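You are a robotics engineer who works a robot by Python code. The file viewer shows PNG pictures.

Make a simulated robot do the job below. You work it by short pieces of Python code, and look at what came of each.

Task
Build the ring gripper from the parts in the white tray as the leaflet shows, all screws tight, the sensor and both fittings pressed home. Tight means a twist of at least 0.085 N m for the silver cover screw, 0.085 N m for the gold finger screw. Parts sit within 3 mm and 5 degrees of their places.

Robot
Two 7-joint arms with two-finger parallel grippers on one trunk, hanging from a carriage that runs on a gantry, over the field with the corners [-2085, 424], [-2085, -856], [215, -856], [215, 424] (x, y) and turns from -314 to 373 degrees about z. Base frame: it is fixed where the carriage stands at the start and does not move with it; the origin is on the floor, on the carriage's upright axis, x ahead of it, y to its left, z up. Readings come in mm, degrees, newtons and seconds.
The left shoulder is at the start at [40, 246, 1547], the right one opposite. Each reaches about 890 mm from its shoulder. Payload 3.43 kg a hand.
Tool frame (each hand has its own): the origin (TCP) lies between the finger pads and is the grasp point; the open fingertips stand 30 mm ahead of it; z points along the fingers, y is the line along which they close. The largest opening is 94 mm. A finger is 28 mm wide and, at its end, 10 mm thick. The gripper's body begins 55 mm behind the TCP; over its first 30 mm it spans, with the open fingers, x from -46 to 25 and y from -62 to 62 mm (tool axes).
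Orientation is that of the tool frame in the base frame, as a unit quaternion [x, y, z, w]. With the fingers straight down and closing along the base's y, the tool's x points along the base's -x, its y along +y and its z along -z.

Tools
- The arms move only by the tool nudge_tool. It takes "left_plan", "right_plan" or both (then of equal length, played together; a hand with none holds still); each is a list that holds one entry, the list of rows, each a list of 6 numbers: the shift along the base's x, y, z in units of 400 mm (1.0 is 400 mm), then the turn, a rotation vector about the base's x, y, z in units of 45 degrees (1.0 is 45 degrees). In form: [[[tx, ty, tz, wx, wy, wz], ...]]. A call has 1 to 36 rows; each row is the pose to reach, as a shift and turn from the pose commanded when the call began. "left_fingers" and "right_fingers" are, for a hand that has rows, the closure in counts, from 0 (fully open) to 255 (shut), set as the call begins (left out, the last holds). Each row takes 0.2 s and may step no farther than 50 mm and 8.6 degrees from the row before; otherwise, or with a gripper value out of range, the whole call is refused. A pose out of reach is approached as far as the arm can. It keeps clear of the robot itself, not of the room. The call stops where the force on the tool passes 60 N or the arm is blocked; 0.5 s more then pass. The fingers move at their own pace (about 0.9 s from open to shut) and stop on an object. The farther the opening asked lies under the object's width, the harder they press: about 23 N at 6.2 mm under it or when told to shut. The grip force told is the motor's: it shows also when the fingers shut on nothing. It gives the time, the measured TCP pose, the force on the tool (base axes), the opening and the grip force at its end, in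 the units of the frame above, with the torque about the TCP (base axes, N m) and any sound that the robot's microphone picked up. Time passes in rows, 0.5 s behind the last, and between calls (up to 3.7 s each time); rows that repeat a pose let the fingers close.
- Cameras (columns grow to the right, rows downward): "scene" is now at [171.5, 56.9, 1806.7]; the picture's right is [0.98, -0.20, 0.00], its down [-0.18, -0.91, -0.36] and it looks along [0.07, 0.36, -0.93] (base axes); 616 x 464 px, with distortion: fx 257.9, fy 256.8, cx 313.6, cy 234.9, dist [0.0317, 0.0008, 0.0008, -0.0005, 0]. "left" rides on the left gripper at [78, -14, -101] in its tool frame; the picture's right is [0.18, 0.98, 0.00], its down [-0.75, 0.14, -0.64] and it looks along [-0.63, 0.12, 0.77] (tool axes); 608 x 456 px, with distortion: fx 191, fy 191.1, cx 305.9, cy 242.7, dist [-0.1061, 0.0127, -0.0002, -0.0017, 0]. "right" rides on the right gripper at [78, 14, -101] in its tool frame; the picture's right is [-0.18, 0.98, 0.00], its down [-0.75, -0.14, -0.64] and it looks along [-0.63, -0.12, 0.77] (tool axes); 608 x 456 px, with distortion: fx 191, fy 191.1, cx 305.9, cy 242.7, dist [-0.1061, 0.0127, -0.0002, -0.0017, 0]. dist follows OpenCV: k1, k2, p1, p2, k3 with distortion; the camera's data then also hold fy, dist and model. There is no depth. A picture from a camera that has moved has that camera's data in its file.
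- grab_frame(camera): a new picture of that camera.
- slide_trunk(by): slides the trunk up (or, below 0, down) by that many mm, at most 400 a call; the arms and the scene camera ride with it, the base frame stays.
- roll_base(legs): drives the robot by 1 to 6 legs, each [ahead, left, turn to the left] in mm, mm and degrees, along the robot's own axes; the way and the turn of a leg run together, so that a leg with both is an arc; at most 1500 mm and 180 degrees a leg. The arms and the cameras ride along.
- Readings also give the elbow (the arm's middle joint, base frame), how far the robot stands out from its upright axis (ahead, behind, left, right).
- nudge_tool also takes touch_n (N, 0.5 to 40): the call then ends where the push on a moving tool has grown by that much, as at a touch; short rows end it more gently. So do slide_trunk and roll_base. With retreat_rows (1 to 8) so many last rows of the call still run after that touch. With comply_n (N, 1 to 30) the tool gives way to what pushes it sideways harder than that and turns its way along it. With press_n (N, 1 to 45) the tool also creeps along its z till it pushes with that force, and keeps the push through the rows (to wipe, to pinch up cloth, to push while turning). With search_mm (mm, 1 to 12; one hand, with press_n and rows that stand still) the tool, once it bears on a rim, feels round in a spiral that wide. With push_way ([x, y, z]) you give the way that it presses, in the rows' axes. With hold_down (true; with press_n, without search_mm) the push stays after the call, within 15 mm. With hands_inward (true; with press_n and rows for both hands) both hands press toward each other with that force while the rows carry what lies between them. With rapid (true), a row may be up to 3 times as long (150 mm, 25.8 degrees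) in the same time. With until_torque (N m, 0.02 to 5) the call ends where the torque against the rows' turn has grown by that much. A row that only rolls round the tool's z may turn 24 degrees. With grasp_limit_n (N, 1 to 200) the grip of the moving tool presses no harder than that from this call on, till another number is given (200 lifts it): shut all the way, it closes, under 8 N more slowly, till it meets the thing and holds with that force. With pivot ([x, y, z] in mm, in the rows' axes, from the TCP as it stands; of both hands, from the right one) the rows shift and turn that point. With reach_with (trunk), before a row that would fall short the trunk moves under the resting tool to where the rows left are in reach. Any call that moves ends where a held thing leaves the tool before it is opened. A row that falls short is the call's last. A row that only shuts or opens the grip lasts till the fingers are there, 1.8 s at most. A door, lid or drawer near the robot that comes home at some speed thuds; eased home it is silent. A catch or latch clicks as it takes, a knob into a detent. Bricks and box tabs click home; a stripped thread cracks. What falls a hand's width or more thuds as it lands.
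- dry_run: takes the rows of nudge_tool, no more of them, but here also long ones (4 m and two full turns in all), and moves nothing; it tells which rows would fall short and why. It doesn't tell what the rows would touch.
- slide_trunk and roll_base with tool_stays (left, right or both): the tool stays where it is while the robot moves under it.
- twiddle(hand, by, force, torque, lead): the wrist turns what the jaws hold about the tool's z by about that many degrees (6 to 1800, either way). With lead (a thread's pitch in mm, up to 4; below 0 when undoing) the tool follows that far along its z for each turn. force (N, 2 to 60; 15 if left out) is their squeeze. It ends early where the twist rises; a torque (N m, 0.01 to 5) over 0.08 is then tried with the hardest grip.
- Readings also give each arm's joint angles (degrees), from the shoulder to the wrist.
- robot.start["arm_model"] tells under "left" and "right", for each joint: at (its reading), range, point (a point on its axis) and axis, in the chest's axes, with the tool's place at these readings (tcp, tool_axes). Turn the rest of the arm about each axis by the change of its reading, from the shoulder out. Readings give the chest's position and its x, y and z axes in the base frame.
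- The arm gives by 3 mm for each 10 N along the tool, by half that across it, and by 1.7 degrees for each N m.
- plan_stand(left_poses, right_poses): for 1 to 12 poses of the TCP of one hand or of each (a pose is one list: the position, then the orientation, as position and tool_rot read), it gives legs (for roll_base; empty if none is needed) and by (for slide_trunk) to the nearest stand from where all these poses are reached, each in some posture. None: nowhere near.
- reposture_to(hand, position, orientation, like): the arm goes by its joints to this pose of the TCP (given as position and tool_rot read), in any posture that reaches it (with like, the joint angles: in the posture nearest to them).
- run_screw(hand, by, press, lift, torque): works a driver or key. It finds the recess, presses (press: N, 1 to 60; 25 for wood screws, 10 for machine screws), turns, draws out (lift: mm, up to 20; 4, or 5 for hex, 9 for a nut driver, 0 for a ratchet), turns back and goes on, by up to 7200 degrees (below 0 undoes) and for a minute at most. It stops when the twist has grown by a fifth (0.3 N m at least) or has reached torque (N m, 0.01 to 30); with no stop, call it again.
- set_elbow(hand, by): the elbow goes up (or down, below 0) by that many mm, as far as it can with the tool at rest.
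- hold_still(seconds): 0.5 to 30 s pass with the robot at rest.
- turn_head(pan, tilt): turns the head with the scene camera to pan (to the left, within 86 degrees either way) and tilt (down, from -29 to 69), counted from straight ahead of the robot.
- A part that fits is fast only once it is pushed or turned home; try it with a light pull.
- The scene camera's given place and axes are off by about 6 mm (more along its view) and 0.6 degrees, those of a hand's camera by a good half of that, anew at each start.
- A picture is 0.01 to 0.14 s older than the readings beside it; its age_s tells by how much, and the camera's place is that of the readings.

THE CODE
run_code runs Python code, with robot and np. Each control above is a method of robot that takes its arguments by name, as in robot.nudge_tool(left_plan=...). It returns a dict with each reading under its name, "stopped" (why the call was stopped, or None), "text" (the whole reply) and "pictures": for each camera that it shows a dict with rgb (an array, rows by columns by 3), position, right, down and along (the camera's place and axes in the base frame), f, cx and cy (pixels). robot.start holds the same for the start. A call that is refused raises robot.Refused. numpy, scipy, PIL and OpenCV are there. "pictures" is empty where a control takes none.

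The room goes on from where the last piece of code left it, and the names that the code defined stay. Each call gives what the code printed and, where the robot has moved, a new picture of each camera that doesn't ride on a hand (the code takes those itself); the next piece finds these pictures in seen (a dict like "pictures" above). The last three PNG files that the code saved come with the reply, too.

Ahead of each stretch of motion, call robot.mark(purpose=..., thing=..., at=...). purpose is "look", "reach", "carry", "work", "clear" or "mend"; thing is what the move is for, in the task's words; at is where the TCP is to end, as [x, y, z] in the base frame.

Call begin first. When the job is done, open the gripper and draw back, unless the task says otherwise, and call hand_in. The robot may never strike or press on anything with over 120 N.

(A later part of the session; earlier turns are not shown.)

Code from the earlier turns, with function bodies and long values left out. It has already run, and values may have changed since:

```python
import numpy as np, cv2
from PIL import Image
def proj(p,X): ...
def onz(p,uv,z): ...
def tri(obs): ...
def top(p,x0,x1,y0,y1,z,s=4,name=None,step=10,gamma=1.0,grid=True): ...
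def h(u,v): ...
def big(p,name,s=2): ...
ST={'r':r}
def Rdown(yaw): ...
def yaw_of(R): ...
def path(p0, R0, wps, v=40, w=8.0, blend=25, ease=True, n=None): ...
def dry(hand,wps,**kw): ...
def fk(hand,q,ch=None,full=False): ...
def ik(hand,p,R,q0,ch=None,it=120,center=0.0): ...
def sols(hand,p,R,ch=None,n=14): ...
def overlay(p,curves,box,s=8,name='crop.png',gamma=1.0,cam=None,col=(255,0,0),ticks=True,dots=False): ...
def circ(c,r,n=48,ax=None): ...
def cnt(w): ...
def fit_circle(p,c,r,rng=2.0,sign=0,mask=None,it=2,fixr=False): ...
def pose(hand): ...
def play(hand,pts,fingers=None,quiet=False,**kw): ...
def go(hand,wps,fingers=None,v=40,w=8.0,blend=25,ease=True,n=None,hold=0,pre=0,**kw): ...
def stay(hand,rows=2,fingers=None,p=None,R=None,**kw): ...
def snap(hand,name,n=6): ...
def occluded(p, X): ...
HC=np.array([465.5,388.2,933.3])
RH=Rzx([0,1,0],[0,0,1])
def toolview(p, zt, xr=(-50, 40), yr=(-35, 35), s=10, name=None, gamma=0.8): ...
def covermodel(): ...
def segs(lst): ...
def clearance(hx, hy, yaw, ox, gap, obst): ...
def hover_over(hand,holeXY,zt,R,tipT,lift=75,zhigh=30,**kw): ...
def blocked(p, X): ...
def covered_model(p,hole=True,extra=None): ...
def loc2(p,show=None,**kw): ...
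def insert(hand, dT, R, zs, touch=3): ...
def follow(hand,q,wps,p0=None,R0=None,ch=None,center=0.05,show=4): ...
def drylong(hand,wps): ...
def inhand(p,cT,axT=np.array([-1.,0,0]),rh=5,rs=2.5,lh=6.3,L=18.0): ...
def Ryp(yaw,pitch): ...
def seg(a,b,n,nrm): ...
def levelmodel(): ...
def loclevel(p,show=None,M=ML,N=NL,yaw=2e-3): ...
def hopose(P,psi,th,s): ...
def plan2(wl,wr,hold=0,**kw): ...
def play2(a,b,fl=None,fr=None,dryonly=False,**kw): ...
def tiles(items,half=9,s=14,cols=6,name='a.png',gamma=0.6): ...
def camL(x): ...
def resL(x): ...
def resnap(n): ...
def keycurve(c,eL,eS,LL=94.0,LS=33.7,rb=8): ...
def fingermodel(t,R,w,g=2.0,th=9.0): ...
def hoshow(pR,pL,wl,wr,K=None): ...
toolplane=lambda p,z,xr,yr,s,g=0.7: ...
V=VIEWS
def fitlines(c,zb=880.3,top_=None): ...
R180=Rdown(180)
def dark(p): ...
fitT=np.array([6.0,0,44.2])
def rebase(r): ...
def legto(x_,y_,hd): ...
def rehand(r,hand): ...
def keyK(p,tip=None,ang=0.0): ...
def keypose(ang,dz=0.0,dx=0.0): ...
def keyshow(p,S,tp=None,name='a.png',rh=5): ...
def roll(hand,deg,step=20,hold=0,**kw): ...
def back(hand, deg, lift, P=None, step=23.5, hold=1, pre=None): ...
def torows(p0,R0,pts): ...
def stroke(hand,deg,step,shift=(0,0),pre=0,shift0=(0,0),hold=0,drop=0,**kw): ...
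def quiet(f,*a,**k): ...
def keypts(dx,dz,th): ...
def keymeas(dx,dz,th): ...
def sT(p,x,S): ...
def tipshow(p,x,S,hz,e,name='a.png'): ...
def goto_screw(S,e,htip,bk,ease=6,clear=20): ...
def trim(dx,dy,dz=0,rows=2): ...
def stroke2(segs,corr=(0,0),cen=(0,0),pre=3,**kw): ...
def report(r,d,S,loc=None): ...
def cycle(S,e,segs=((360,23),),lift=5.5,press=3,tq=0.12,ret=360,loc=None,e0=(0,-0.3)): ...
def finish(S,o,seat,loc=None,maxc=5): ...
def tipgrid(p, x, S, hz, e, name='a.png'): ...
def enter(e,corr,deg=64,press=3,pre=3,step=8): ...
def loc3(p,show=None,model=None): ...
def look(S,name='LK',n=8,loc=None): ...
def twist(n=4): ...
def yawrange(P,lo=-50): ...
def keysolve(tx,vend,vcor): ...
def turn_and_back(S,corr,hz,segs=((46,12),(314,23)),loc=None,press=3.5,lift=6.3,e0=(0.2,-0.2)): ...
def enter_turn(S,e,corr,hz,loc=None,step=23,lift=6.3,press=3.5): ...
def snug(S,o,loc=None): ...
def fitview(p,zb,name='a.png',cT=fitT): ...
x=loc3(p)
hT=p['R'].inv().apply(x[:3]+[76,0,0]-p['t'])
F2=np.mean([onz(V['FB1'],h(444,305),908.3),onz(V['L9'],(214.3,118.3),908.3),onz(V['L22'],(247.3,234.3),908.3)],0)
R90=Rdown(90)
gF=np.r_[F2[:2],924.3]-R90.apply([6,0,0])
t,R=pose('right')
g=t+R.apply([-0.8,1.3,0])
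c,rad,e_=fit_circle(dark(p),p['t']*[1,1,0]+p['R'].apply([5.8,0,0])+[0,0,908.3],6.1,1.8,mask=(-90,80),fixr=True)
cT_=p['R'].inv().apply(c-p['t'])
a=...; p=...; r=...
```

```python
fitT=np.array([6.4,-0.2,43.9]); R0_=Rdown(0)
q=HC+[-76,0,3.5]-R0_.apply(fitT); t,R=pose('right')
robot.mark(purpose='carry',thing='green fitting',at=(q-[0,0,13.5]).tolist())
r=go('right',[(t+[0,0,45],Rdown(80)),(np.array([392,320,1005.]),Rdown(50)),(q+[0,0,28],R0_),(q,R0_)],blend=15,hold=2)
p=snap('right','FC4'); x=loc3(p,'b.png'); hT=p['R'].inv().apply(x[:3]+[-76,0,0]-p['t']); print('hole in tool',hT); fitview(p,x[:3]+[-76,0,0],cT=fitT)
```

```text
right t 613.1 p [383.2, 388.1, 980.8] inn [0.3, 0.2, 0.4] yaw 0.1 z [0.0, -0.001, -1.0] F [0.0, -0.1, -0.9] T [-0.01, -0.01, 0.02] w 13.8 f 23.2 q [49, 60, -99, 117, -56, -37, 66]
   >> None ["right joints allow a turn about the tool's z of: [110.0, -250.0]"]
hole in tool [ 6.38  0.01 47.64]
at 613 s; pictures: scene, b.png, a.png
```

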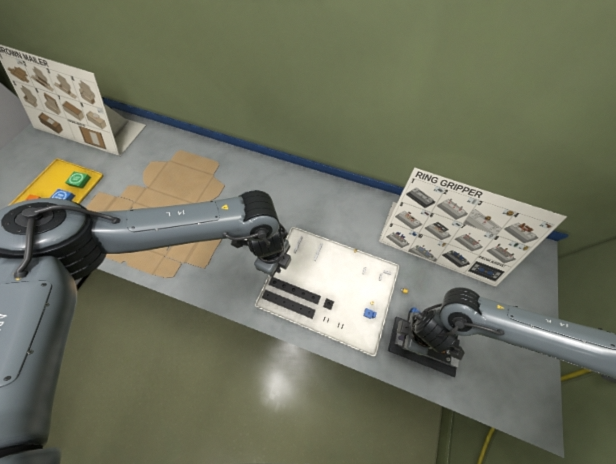

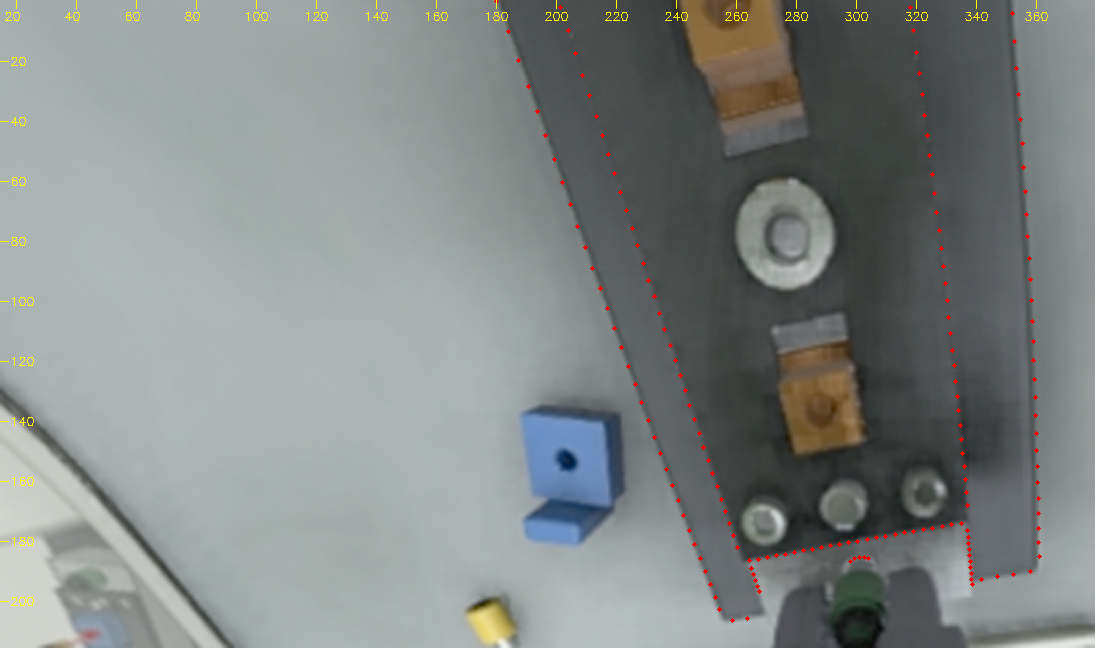

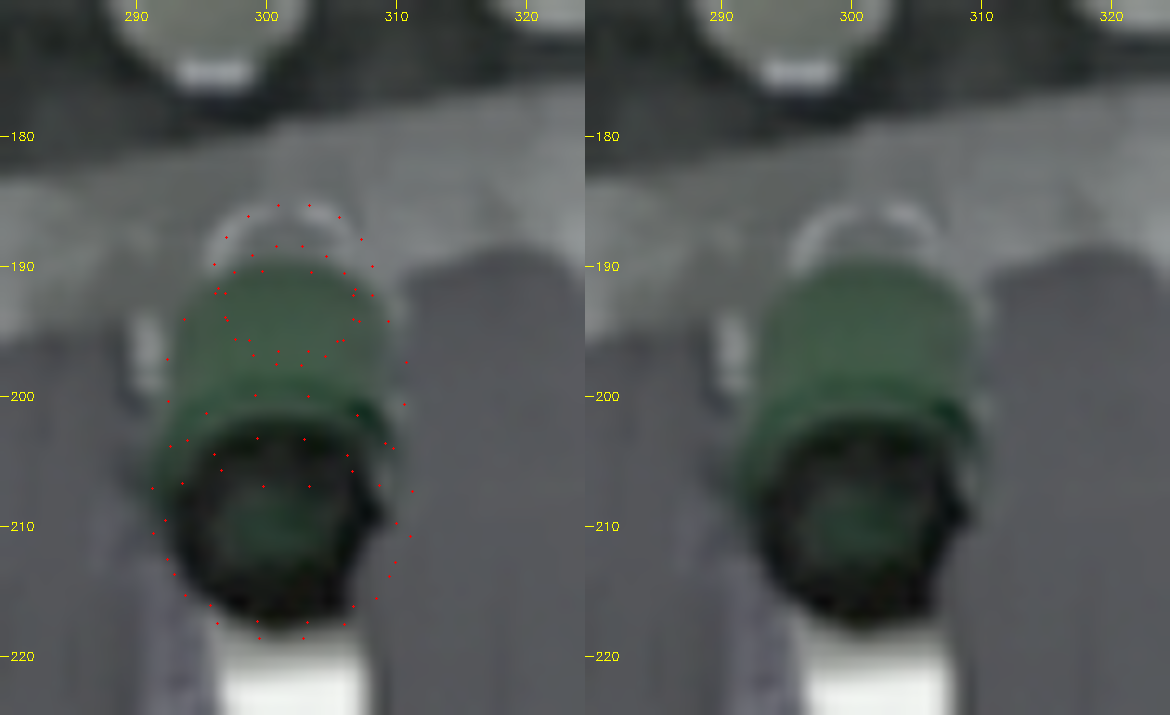

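```python
robot.mark(purpose='work',thing='green fitting',at=(pose('right')[0]-[0,0,13.5]).tolist())
r=insert('right',(-0.3,0.1),R0_,[1.0,2.6,4.2,5.6],touch=5)
t,R=pose('right'); r=play('right',[(t,R0_)]*7,press_n=15); print(r.get('right_mean force'))
p=snap('right','FC5'); x=loc3(p); hT=p['R'].inv().apply(x[:3]+[-76,0,0]-p['t']); print('hole in tool',hT,'in by',fitT[2]-hT[2]); fitview(p,None,cT=fitT)
def pullcheck(R,up=1.8):
    t,_=pose('right'); F=np.array(ST['r']['right_wrist_force']); d=np.array([0.15*F[0],0.15*F[1],0.3*F[2]+up])
    r=play('right',[(t+d*[1,1,0.6],R)]+[(t+d,R)]*3); print('mean',r.get('right_mean force')); return r
if fitT[2]-hT[2]>8.5:
    r=pullcheck(R0_); p=snap('right','FC6'); x=loc3(p); hT=p['R'].inv().apply(x[:3]+[-76,0,0]-p['t']); print('in by',fitT[2]-hT[2])
```

```text
right t 614.2 p [382.6, 388.2, 975.3] inn [-0.9, 0.8, 0.2] yaw -0.1 z [0.0, -0.001, -1.0] F [0.1, 0.0, 0.7] T [-0.02, -0.02, -0.02] w 13.8 f 23.1 q [48, 59, -99, 116, -55, -37, 66]
   >> None ["right joints allow a turn about the tool's z of: [110.0, -250.0]"]
right t 615.7 p [382.3, 388.1, 963.4] inn [-1.6, -0.1, -11.9] yaw -0.0 z [0.001, -0.0, -1.0] F [2.0, -2.0, 11.9] T [-0.01, -0.09, -0.01] w 13.8 f 22.6 q [48, 59, -99, 115, -54, -37, 65]
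   >> None ["right joints allow a turn about the tool's z of: [110.0, -250.0]", 'heard: snap']
[0.82, -1.25, 12.19]
hole in tool [ 7.05 -0.1  34.16] in by 9.737239952825426
right t 616.6 p [382.4, 387.9, 968.4] inn [-1.1, 0.0, -0.9] yaw -0.0 z [0.001, 0.0, -1.0] F [0.6, 2.5, -2.9] T [0.07, 0.01, 0.04] w 13.8 f 23.3 q [48, 59, -99, 115, -54, -37, 65]
   >> None ["right joints allow a turn about the tool's z of: [110.0, -250.0]"]
mean [0.63, 2.84, -2.97]
in by 9.830692129068396
at 617 s; pictures: scene, a.png
```

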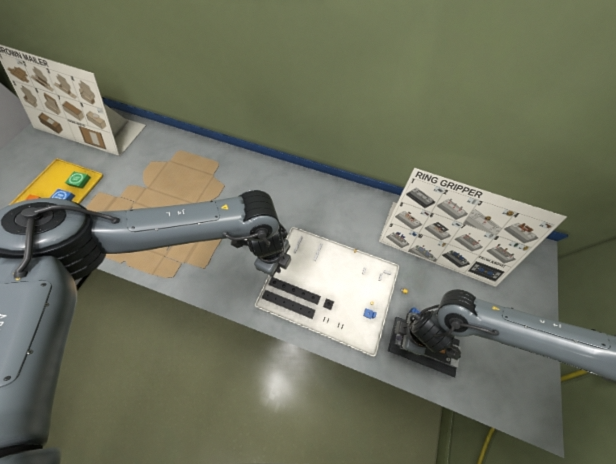

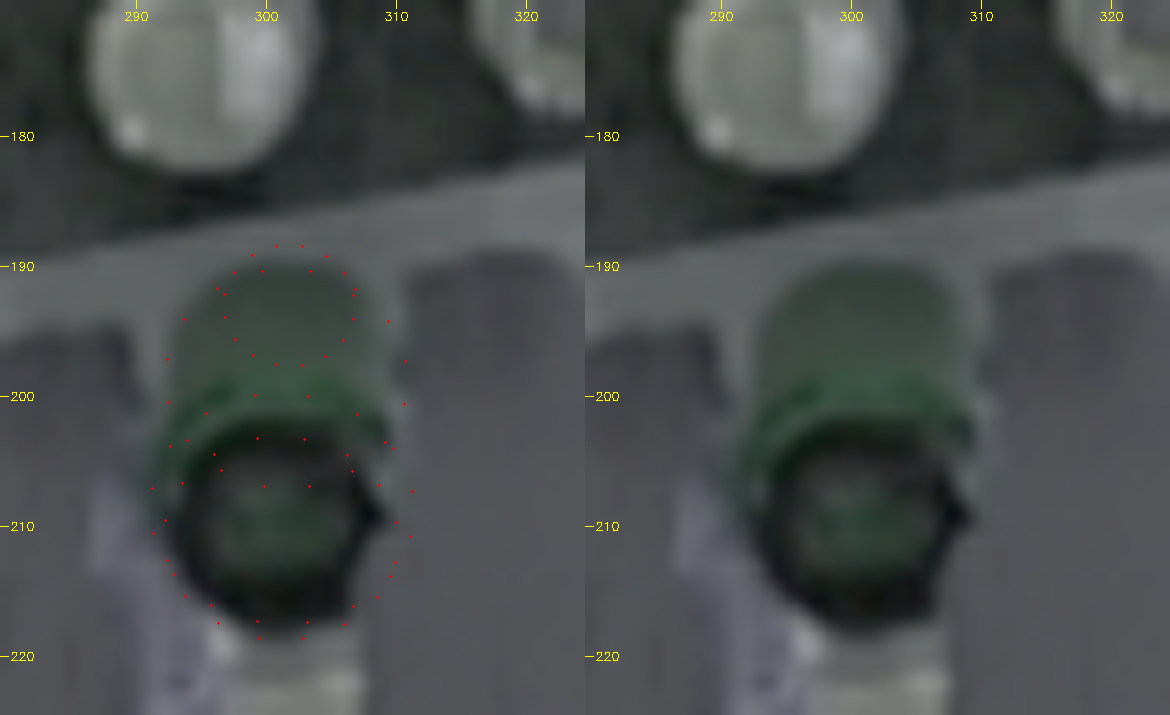

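```python
def sensorlines(c,az,sl=0,rb=7,lb=15,rs=3.5,ls=7):
    ax=np.array([np.cos(np.radians(az))*np.cos(np.radians(sl)),np.sin(np.radians(az))*np.cos(np.radians(sl)),-np.sin(np.radians(sl))]); e1=np.cross(ax,[0,0,1.]); e1/=np.linalg.norm(e1); e2=np.cross(ax,e1)
    return [circ(c-ax*lb/2,rb,ax=(e1,e2)),circ(c+ax*lb/2,rb,ax=(e1,e2)),circ(c+ax*(lb/2+ls),rs,ax=(e1,e2))]
cS=np.array([377,539.3,887.3]); L=[]
for n,q in V.items():
    if 'R' not in q: continue
    uv=proj(q,cS); d=q['position']-cS
    if 15<uv[0]<593 and 10<uv[1]<290 and np.linalg.norm(d)<240 and not occluded(q,cS[None])[0]: L.append((np.linalg.norm(d),n,d))
L.sort(key=lambda a:a[0]); print([(n,d.round(0).tolist()) for _,n,d in L[:30]])
def multi(names,curves,X,half=22,s=9,name='a.png',cols=4,gamma=0.7):
    ims=[];W=2*half*s
    for n in names:
        q=V[n]; u,v=proj(q,X); im=overlay(q,curves,(u-half,v-half,u+half+1,v+half+1),s,None,gamma,dots=True)[:W,:W]; im=np.pad(im,((0,W-im.shape[0]),(0,W-im.shape[1]),(0,0))).copy(); cv2.putText(im,n,(W-70,W-10),0,0.6,(255,0,0),2); ims.append(im)
    while len(ims)%cols: ims.append(ims[0]*0)
    Image.fromarray(np.vstack([np.hstack(ims[i:i+cols]) for i in range(0,len(ims),cols)])).save(name)
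multi([n for _,n,d in L[:16:2]],sensorlines(cS,180),cS-[3,0,0])
```

```text
[('SP11', [-13.0, -36.0, 126.0]), ('SP10', [-8.0, -38.0, 126.0]), ('SP12', [-13.0, -37.0, 126.0]), ('SP9', [-6.0, -50.0, 147.0]), ('SP8', [-11.0, -68.0, 164.0]), ('SA5', [89.0, -99.0, 185.0]), ('SC7', [74.0, -120.0, 187.0]), ('SA4', [88.0, -98.0, 195.0]), ('L23', [-13.0, -65.0, 227.0]), ('L22', [-21.0, -71.0, 227.0]), ('L22b', [-21.0, -71.0, 227.0]), ('SC6', [74.0, -120.0, 194.0])]
at 617 s; pictures: a.png
```

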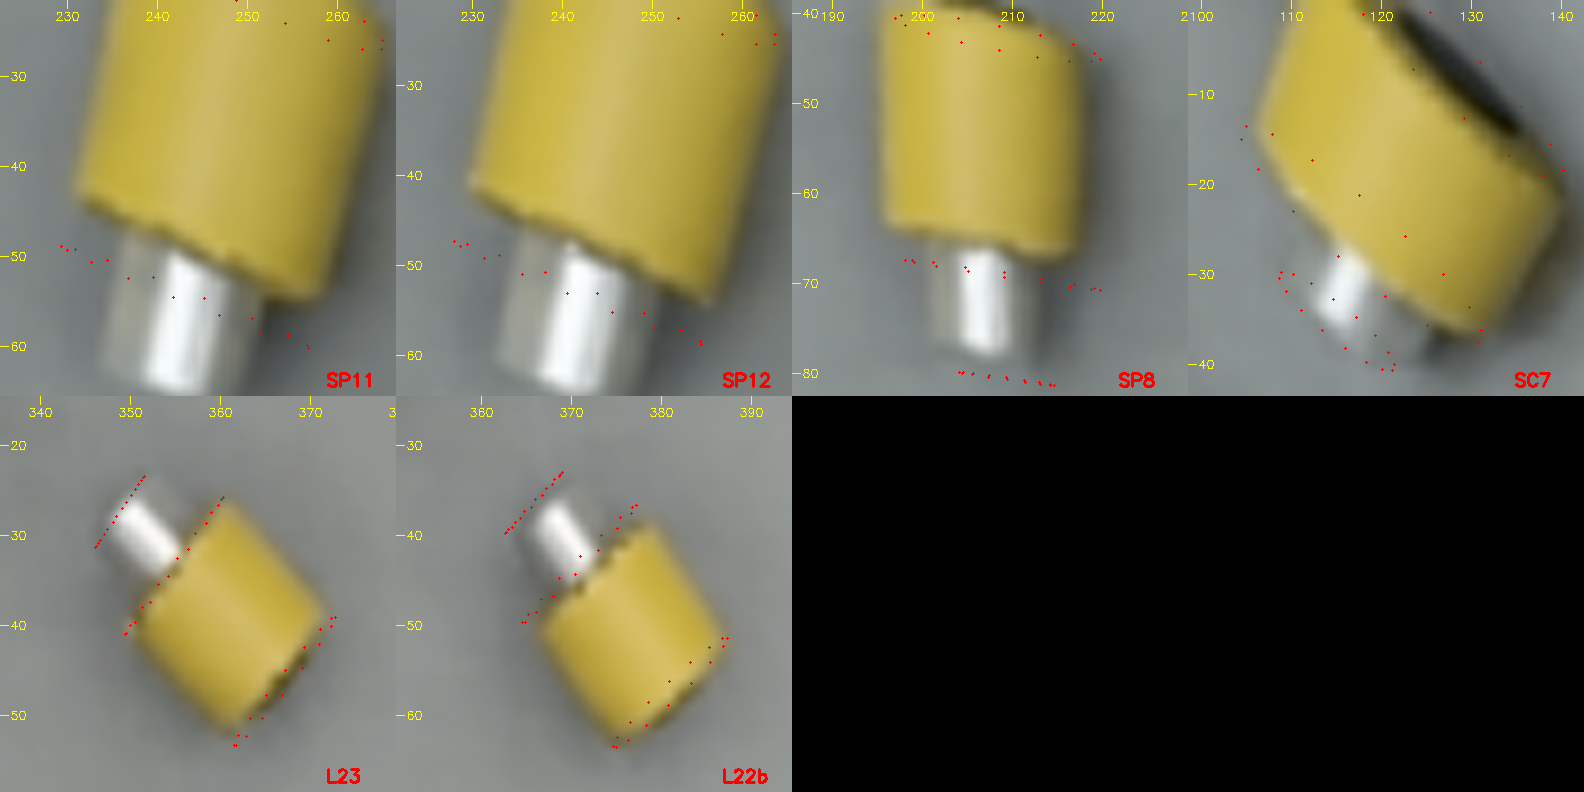

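```python
ims=[top(V[n],355,395,522,556,887.3,s=14,step=5,gamma=0.8) for n in ('SP9','SP11','SA5')]
Image.fromarray(np.hstack(ims)).save('a.png')
ims=[top(V[n],450,481,373,404,HC[2]+11,s=18,step=5,gamma=0.9) for n in ('FC4','FB2','FB6')]
Image.fromarray(np.hstack(ims)).save('b.png')
```

```text
at 617 s; pictures: a.png, b.png
```

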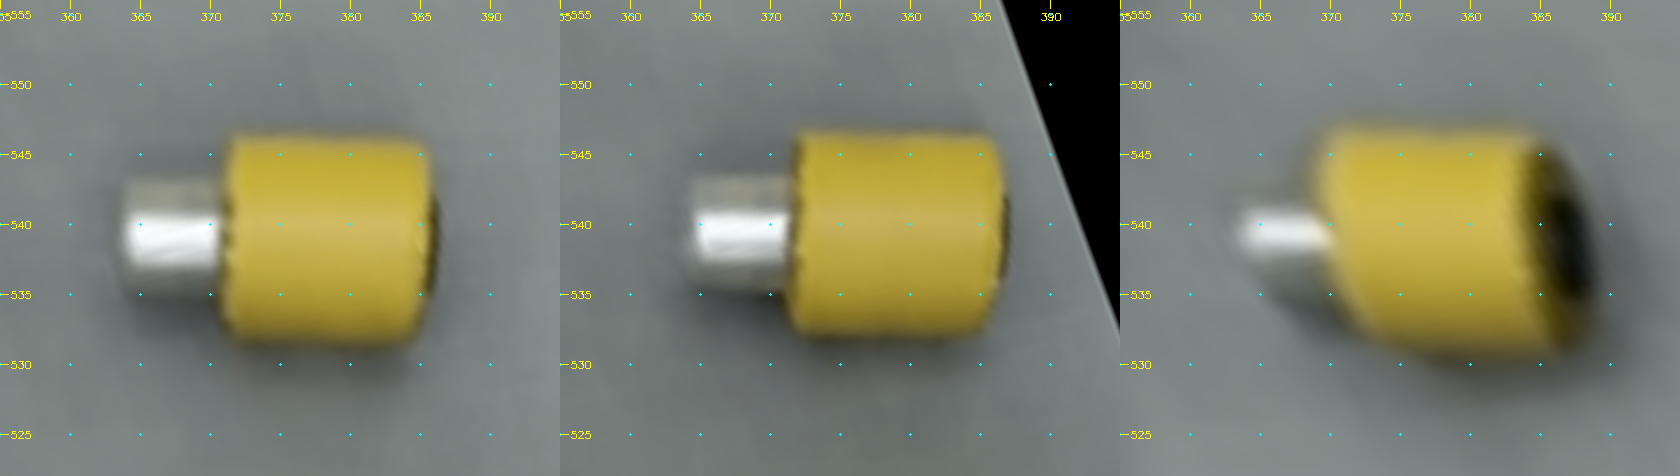

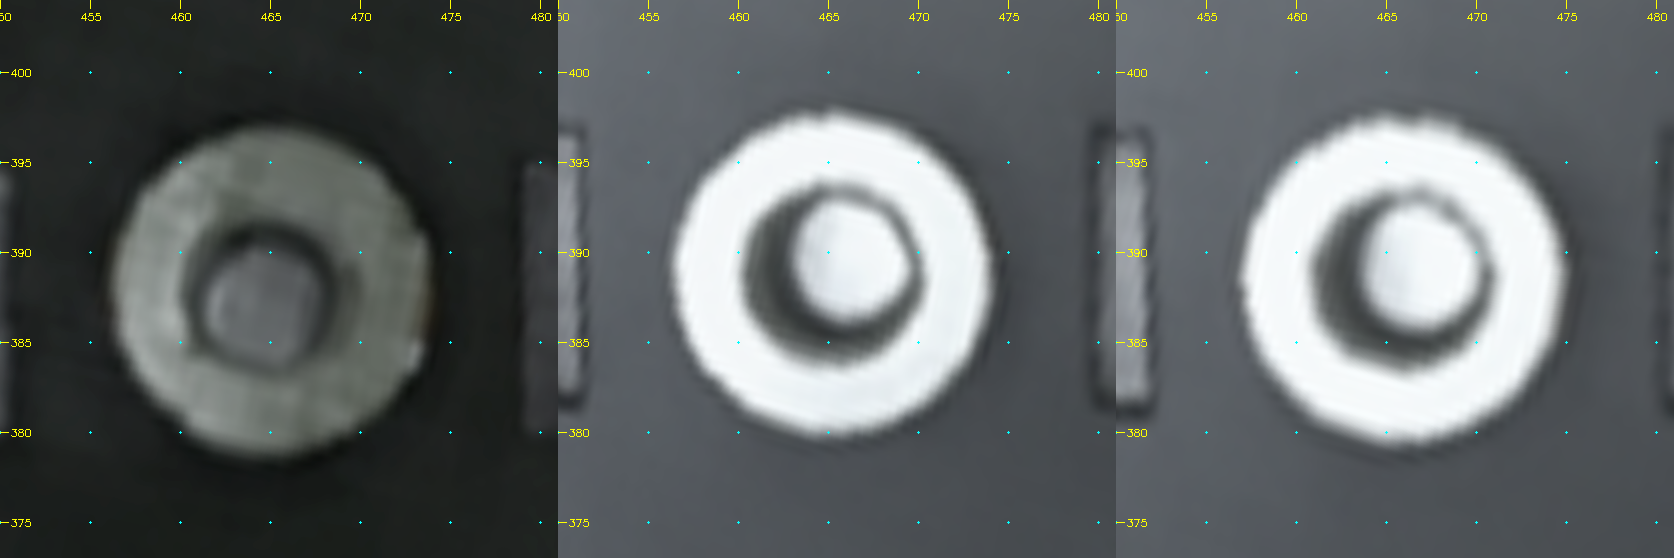

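```python
import inspect, time
print(RH.as_matrix(), R0_.as_matrix())
```

```text
[[0. 1. 0.]
 [0. 0. 1.]
 [1. 0. 0.]] [[ 1.  0.  0.]
 [ 0. -1.  0.]
 [ 0.  0. -1.]]
at 617 s; pictures: none, as the robot has not moved
```

```python
p=snap('right','S0',8); big(p,'a.png')
for n in ['FB1','FB2','FB3','FC1','FC2','FC3','FC4','FC5','FC6','S0','L22']:
    q=V[n]; print(n,np.round(q['t'],1),round(yaw_of(q['R']),1),np.round(q['position'],1),np.round(proj(q,[378.6,539.1,887.3])),np.round(proj(q,[425,472,890])))
print(pose('right'),ST['r']['right_grip_width'])
```

```text
FB1 [ 407.5  393.7 1038.8] -160.4 [ 335.   383.5 1135.4] [417. 159.] [359. 184.]
FB2 [547.3 389.  981.2] -179.9 [ 475.8  403.9 1077.9] [ 839. -757.] [390.  -5.]
FB3 [546.7 388.6 977.9] -179.9 [ 475.3  403.6 1074.7] [ 900. -855.] [392.  -6.]
FC1 [404.4 291.6 952.5] 90.0 [ 419.4  362.8 1049.4] [ -327003. -1041960.] [ 214. -868.]
FC2 [405.7 290.3 924.2] 90.0 [ 420.6  361.6 1021. ] [-10000. -10000.] [  -731. -10507.]
FC3 [405.7 290.  924.1] 90.0 [ 420.6  361.2 1021. ] [-10000. -10000.] [  -780. -10977.]
FC4 [383.2 388.1 980.8] 0.1 [ 454.6  373.3 1077.7] [178. 207.] [210. 154.]
FC5 [382.3 388.1 963.4] -0.0 [ 453.6  373.2 1060.3] [170. 214.] [201. 159.]
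FC6 [382.4 387.9 968.4] -0.0 [ 453.7  372.8 1065.2] [172. 212.] [204. 158.]
S0 [382.4 387.9 968.4] -0.0 [ 453.7  372.8 1065.2] [172. 212.] [204. 158.]
L22 [ 410.   407.8 1014.1] 122.1 [ 355.9  468.6 1114.5] [377.  52.] [354. 142.]
(array([382.4 , 387.85, 968.38]), Rotation.from_matrix(array([[ 1., -0.,  0.],
                            [-0., -1.,  0.],
                            [ 0., -0., -1.]]))) 13.8
at 617 s; pictures: a.png
```

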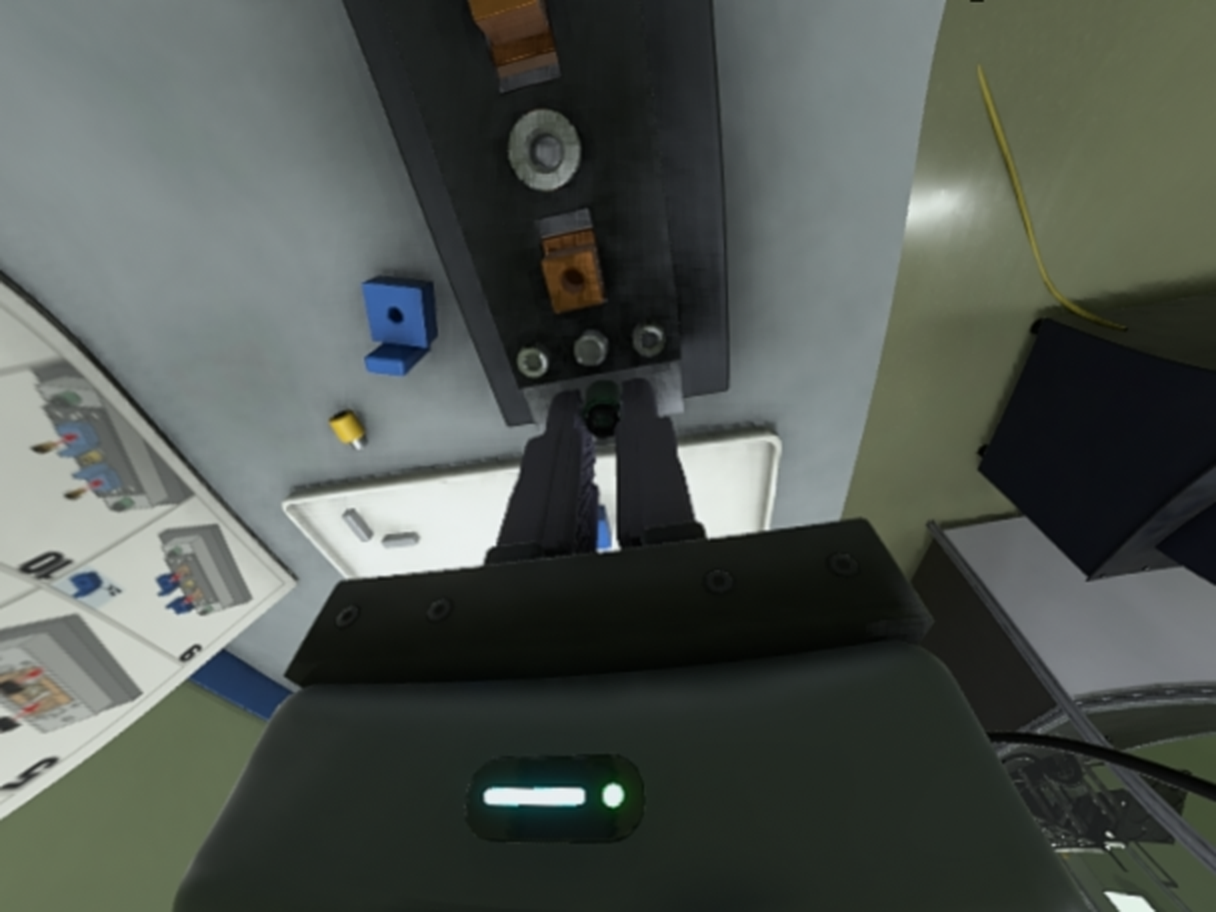

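```python
t,_=pose('right')
robot.mark(purpose='clear',thing='green fitting',at=[float(t[0]),float(t[1]),995.])
r=play('right',[(t-[0,0,0.8],R0_)]*2,cnt(28),quiet=True)
SP=np.array([387.4,539.1,911.2]); RS_=Rdown(-1)
robot.mark(purpose='reach',thing='yellow sensor',at=SP.tolist())
r=go('right',[(t+[0,0,38],R0_),(np.array([387.4,500,990.]),RS_),(SP+[0,0,28],RS_)],blend=20,hold=1)
p=snap('right','S1',10); big(p,'a.png')
c=np.array([378.6,539.1,887.3])
multi(['S1','S0','FC4','FB1'],sensorlines(c,179,0,7,14,4,7.5),c,half=16,s=10,name='b.png')
```

```text
right t 619.8 p [390.0, 539.1, 939.4] inn [2.7, -0.0, 0.6] yaw -0.9 z [-0.0, 0.001, -1.0] F [0.1, -0.6, 0.8] T [0.03, -0.02, 0.0] w 27.6 f 0.1 q [53, 51, -95, 87, -54, -20, 50]
   >> None ["right joints allow a turn about the tool's z of: [130.0, -240.0]"]
at 620 s; pictures: scene, a.png, b.png
```

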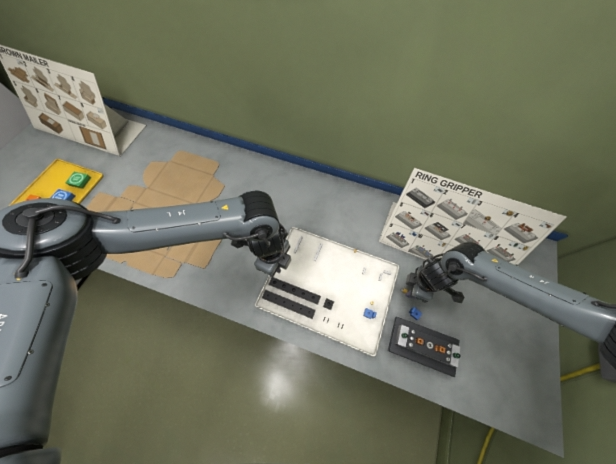

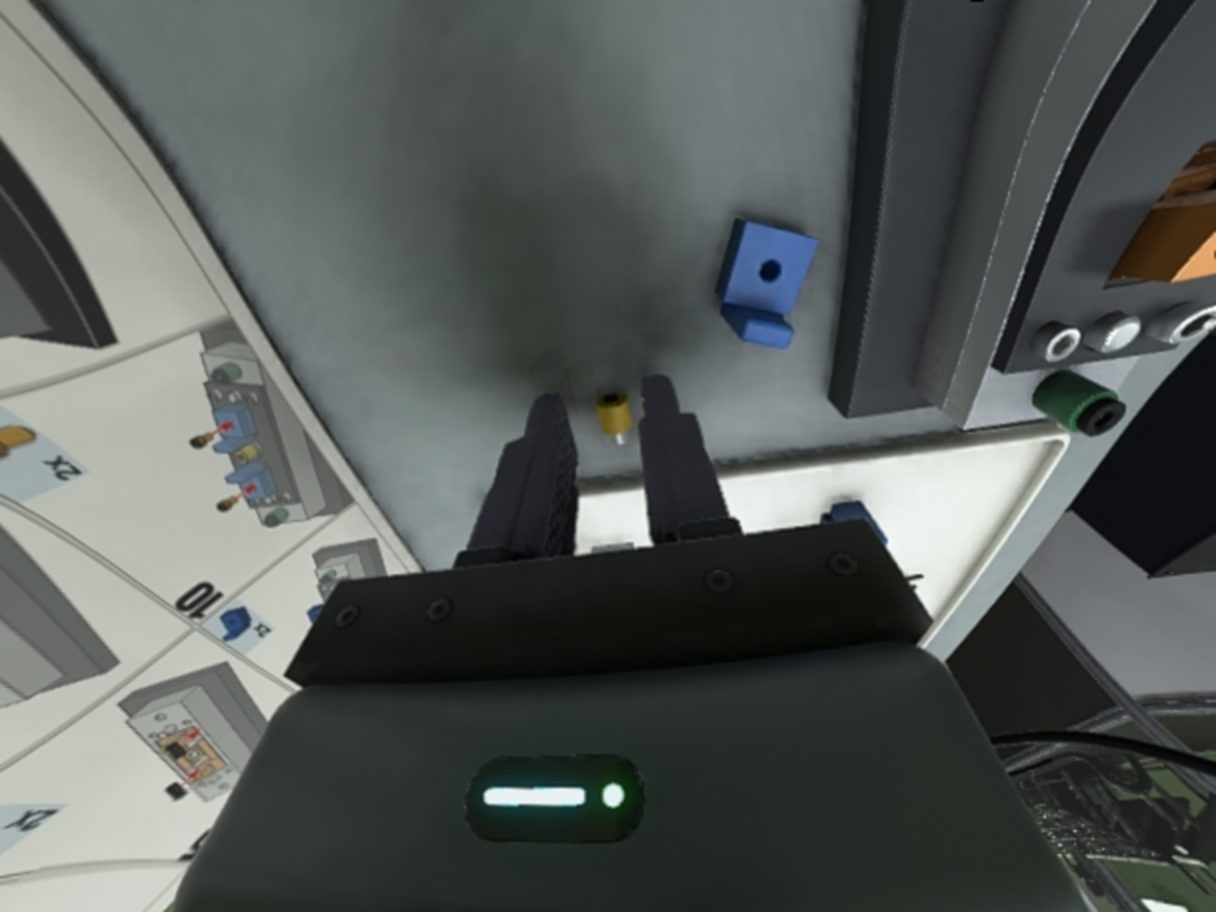

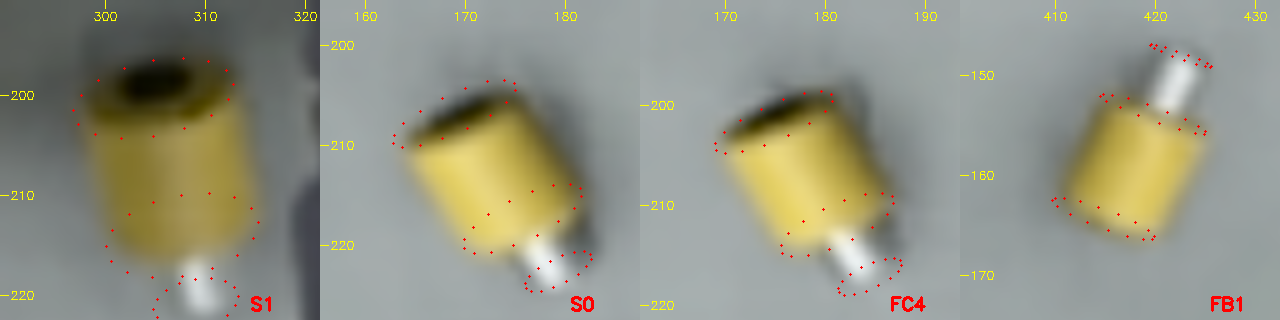

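```python
t,R=pose('right')
r=go('right',[(np.array([388.4,539.0,911.6]),RS_)],v=12,hold=1)
p=snap('right','S2',10)
multi(['S2','S1'],sensorlines(c,179,0,7,14,4,7.5),c,half=22,s=14,name='b.png',cols=2,gamma=0.55)
```

```text
right t 620.9 p [388.0, 539.1, 911.8] inn [-0.7, 0.5, 0.7] yaw -0.9 z [-0.0, 0.001, -1.0] F [0.1, 0.8, -0.3] T [-0.06, 0.02, 0.0] w 27.6 f 0.0 q [51, 49, -95, 82, -50, -20, 48]
   >> None ["right joints allow a turn about the tool's z of: [320.0, -240.0]"]
at 621 s; pictures: scene, b.png
```

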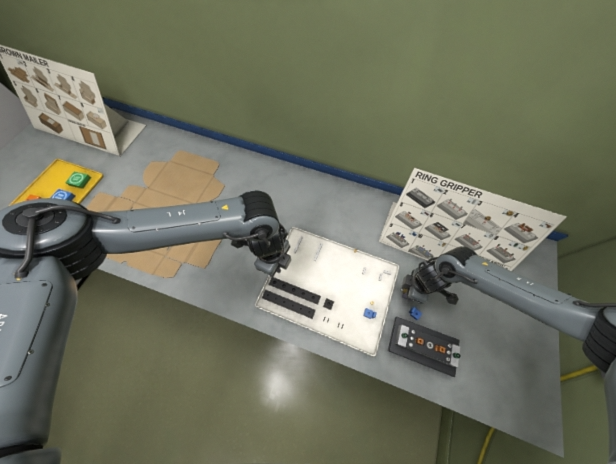

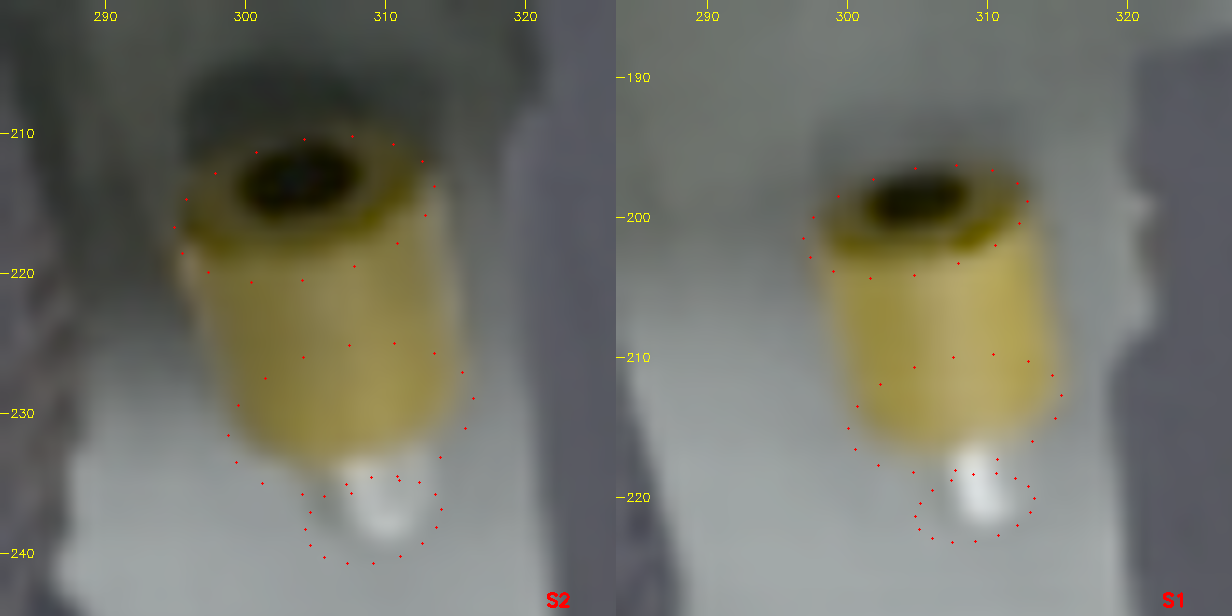

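```python
t,R=pose('right')
r=play('right',[(t+[0.9,0,-0.4],RS_)]*3,255)
p=snap('right','S3',12)
cT=np.array([-9.0,0,24.2]); cw=p['t']+p['R'].apply(cT)
multi(['S3'],sensorlines(cw,179,0,7,14,4,7.5),cw,half=25,s=18,name='b.png',cols=1,gamma=0.55)
q=np.array(r['right_joint angles'])
T0=HC+[0,0,11+7.5+8]-RH.apply([-23.5,0,24.2])
print(T0)
wps=[(p['t']+[0,-5,45],RS_),(np.array([420,450,1020.]),Ryp(35,30)),(np.array([455,375,1015.]),Ryp(75,70)),(T0+[0,0,10],RH),(T0,RH)]
follow('right',q,wps); dry('right',wps)
```

```text
right t 621.6 p [388.7, 539.2, 911.6] inn [-0.8, 0.5, 0.9] yaw -1.1 z [-0.0, 0.001, -1.0] F [0.7, -1.0, -0.6] T [0.01, 0.02, -0.01] w 12.7 f 22.8 q [51, 49, -95, 82, -50, -20, 48]
   >> None ["right joints allow a turn about the tool's z of: [320.0, -240.0]"]
[465.5 364.  983.3]
   0 [389. 537. 933.] [ 50.  51. -91.  86. -54. -22.  49.] e 0.0 m 30
   4 [407. 486. 993.] [  58.   50. -101.  105.  -74.  -40.   57.] e 0.0 m 10
   8 [ 427.  434. 1019.] [  78.   19. -146.  116.  -84.  -45.   94.] e 0.0 m 0
   12 [ 447.  392. 1016.] [  67.  -23. -147.  120.  -84.  -25.  136.] e 263.7 m 0
   16 [463. 367. 998.] [  45.  -23. -147.   91.  -84.   -8.  135.] e 388.4 m 0
   18 [466. 364. 983.] [  27.  -23. -147.   60.  -84.  -27.  135.] e 445.7 m 0
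rows 19 worst [445.7   0. ]
19 rows: right hand would fall short: row 10, 11, 12, 13, 14, 15, 16, 17, 18, 19 (row 10: joint 3, 5 at its end (1 is at the shoulder); short by 11.0 mm and 8.0 degrees; another posture of the arm reaches the last pose; with reach_with the robot looks for a place from which the rows are in reach)
at 622 s; pictures: scene, b.png
```

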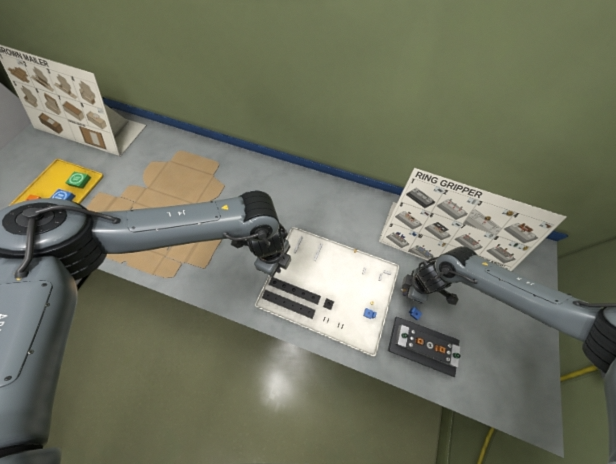

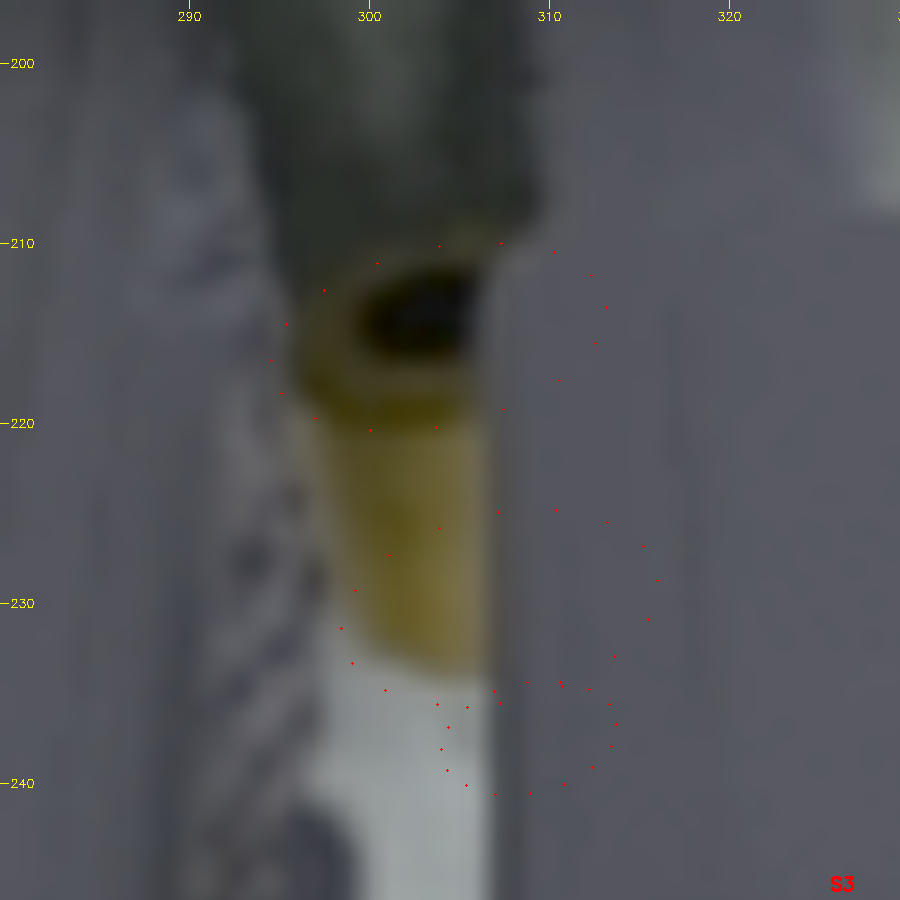

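```python
q=np.array(ST['r']['right_joint angles'],float)
Rlev=lambda az: Ryp(az,90)
tipS=np.array([-23.5,0,24.2])
for az in [30,45,60,75,90,105,120,135]:
    R=Rlev(az); T=HC+[0,0,11]-R.apply(tipS)
    print(az,[(np.round(s[0]).astype(int).tolist(),round(s[1])) for s in sols('right',T,R,n=14)][:4])
```

```text
30 []
45 [([-24, -18, -3, 71, 78, 32, -145], 5)]
60 [([-32, -8, -13, 76, 72, 31, -145], 12)]
75 [([-37, 4, -20, 79, 68, 31, -142], 16)]
90 [([-39, 16, -27, 80, 66, 33, -138], 18)]
105 [([-38, 27, -33, 78, 64, 37, -132], 20), ([-32, -16, 50, 78, -62, 38, 152], 7), ([151, 147, 127, 73, 81, 25, -123], 0)]
120 [([-35, 36, -39, 75, 63, 43, -126], 21), ([-34, -3, 42, 73, -67, 41, 152], 17), ([152, 140, 126, 71, 76, 35, -119], 7)]
135 [([-31, 43, -45, 70, 61, 52, -121], 23), ([-34, 13, 30, 67, -70, 47, 151], 14), ([154, 136, 126, 67, 70, 47, -115], 11)]
at 622 s; pictures: none, as the robot has not moved
```

```python
t,R=pose('right')
T0=HC+[0,0,11+9]-RH.apply(tipS)
for name,wps in {
 'A':[(t+[0,-5,45],RS_),(np.array([430,450,1010.]),Rdown(90)),(np.array([460,380,1020.]),Ryp(90,60)),(T0+[0,0,10],RH),(T0,RH)],
 'B':[(t+[0,-5,45],RS_),(np.array([430,450,1010.]),Rdown(110)),(np.array([460,380,1020.]),Ryp(115,60)),(T0+[0,0,10],RH),(T0,RH)],
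 'C':[(t+[0,-5,45],RS_),(np.array([430,470,1010.]),Ryp(90,15)),(np.array([460,390,1020.]),Ryp(110,60)),(T0+[0,0,10],Rlev(105))],
 }.items():
    print(name); dry('right',wps)
qs=[np.array(s) for s in ([-39,16,-27,80,66,33,-138],)]
q0,_,_=ik('right',t+[0,-5,60],RS_,q)
for q1 in qs:
    q1,e,m=ik('right',T0+[0,0,25],RH,q1,center=0.3); print(q1.round(0),e,m)
    for f in np.linspace(0,1,11):
        pp,RR,pts,_=fk('right',q0+(q1-q0)*f,None,True); print(round(f,1),pp.round(0),'z',RR[:,2].round(2),'x',RR[:,0].round(2),'elbow',pts[3].round(0))
```

```text
A
26 rows: every row is in reach
B
30 rows: every row is in reach
C
25 rows: every row is in reach
[ -42.   20.  -29.   89.   67.   29. -141.] 2.459735694303424e-06 17.3150385991799
0.0 [389. 534. 972.] z [ 0.  0. -1.] x [ 1.   -0.02 -0.  ] elbow [ 613.  431. 1384.]
0.1 [305. 500. 946.] z [-0.27 -0.04 -0.96] x [ 0.94  0.23 -0.27] elbow [ 604.  416. 1347.]
0.2 [231. 471. 939.] z [-0.51 -0.04 -0.86] x [ 0.77  0.43 -0.48] elbow [ 597.  392. 1312.]
0.3 [174. 452. 946.] z [-0.71  0.02 -0.71] x [ 0.57  0.6  -0.56] elbow [ 592.  361. 1280.]
0.4 [140. 447. 959.] z [-0.83  0.14 -0.53] x [ 0.44  0.75 -0.49] elbow [ 590.  323. 1252.]
0.5 [134. 452. 973.] z [-0.87  0.32 -0.37] x [ 0.44  0.84 -0.31] elbow [ 589.  279. 1231.]
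0.6 [158. 460. 981.] z [-0.82  0.52 -0.24] x [ 0.55  0.84 -0.04] elbow [ 589.  231. 1218.]
0.7 [210. 463. 983.] z [-0.67  0.72 -0.16] x [0.67 0.69 0.27] elbow [ 591.  179. 1214.]
0.8 [284. 451. 982.] z [-0.47  0.88 -0.1 ] x [0.67 0.43 0.6 ] elbow [ 593.  126. 1219.]
0.9 [373. 418. 986.] z [-0.23  0.97 -0.06] x [0.45 0.16 0.88] elbow [ 594.   73. 1233.]
1.0 [ 466.  364. 1002.] z [-0.  1.  0.] x [0. 0. 1.] elbow [ 595.   23. 1257.]
at 622 s; pictures: scene
```

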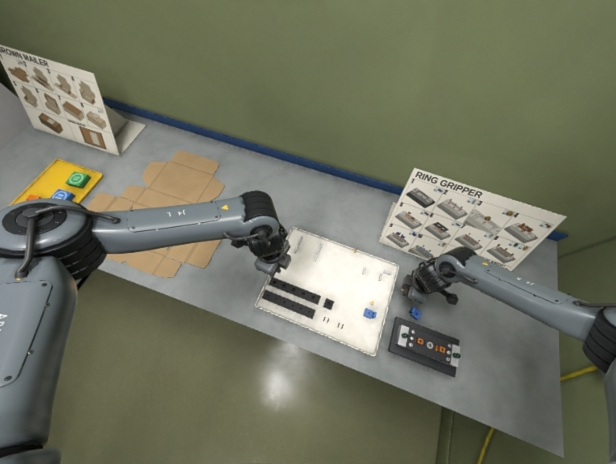

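```python
t,R=pose('right')
robot.mark(purpose='carry',thing='yellow sensor',at=(T0-[0,0,16]).tolist())
r=go('right',[(t+[0,-5,45],RS_),(np.array([430,450,1010.]),Rdown(90)),(np.array([460,380,1020.]),Ryp(90,60)),(T0+[0,0,10],RH),(T0,RH)],hold=2)
p=snap('right','S4',12); big(p,'a.png')
x=loclevel(p,'b.png')
```

```text
right t 628.3 p [464.8, 363.9, 977.0] inn [-1.4, -0.1, 0.5] yaw 75.8 z [-0.001, 1.0, -0.002] F [-0.2, -0.1, 0.1] T [-0.01, 0.0, 0.02] w 12.7 f 22.8 q [-32, 26, -46, 78, 82, 20, -132]
   >> None ["right joints allow a turn about the tool's z of: [340.0, -40.0]"]
housing [466.36 390.49 933.69] n 79 med 0.20 sd [0.08 0.12 0.11]
at 628 s; pictures: scene, a.png, b.png
```

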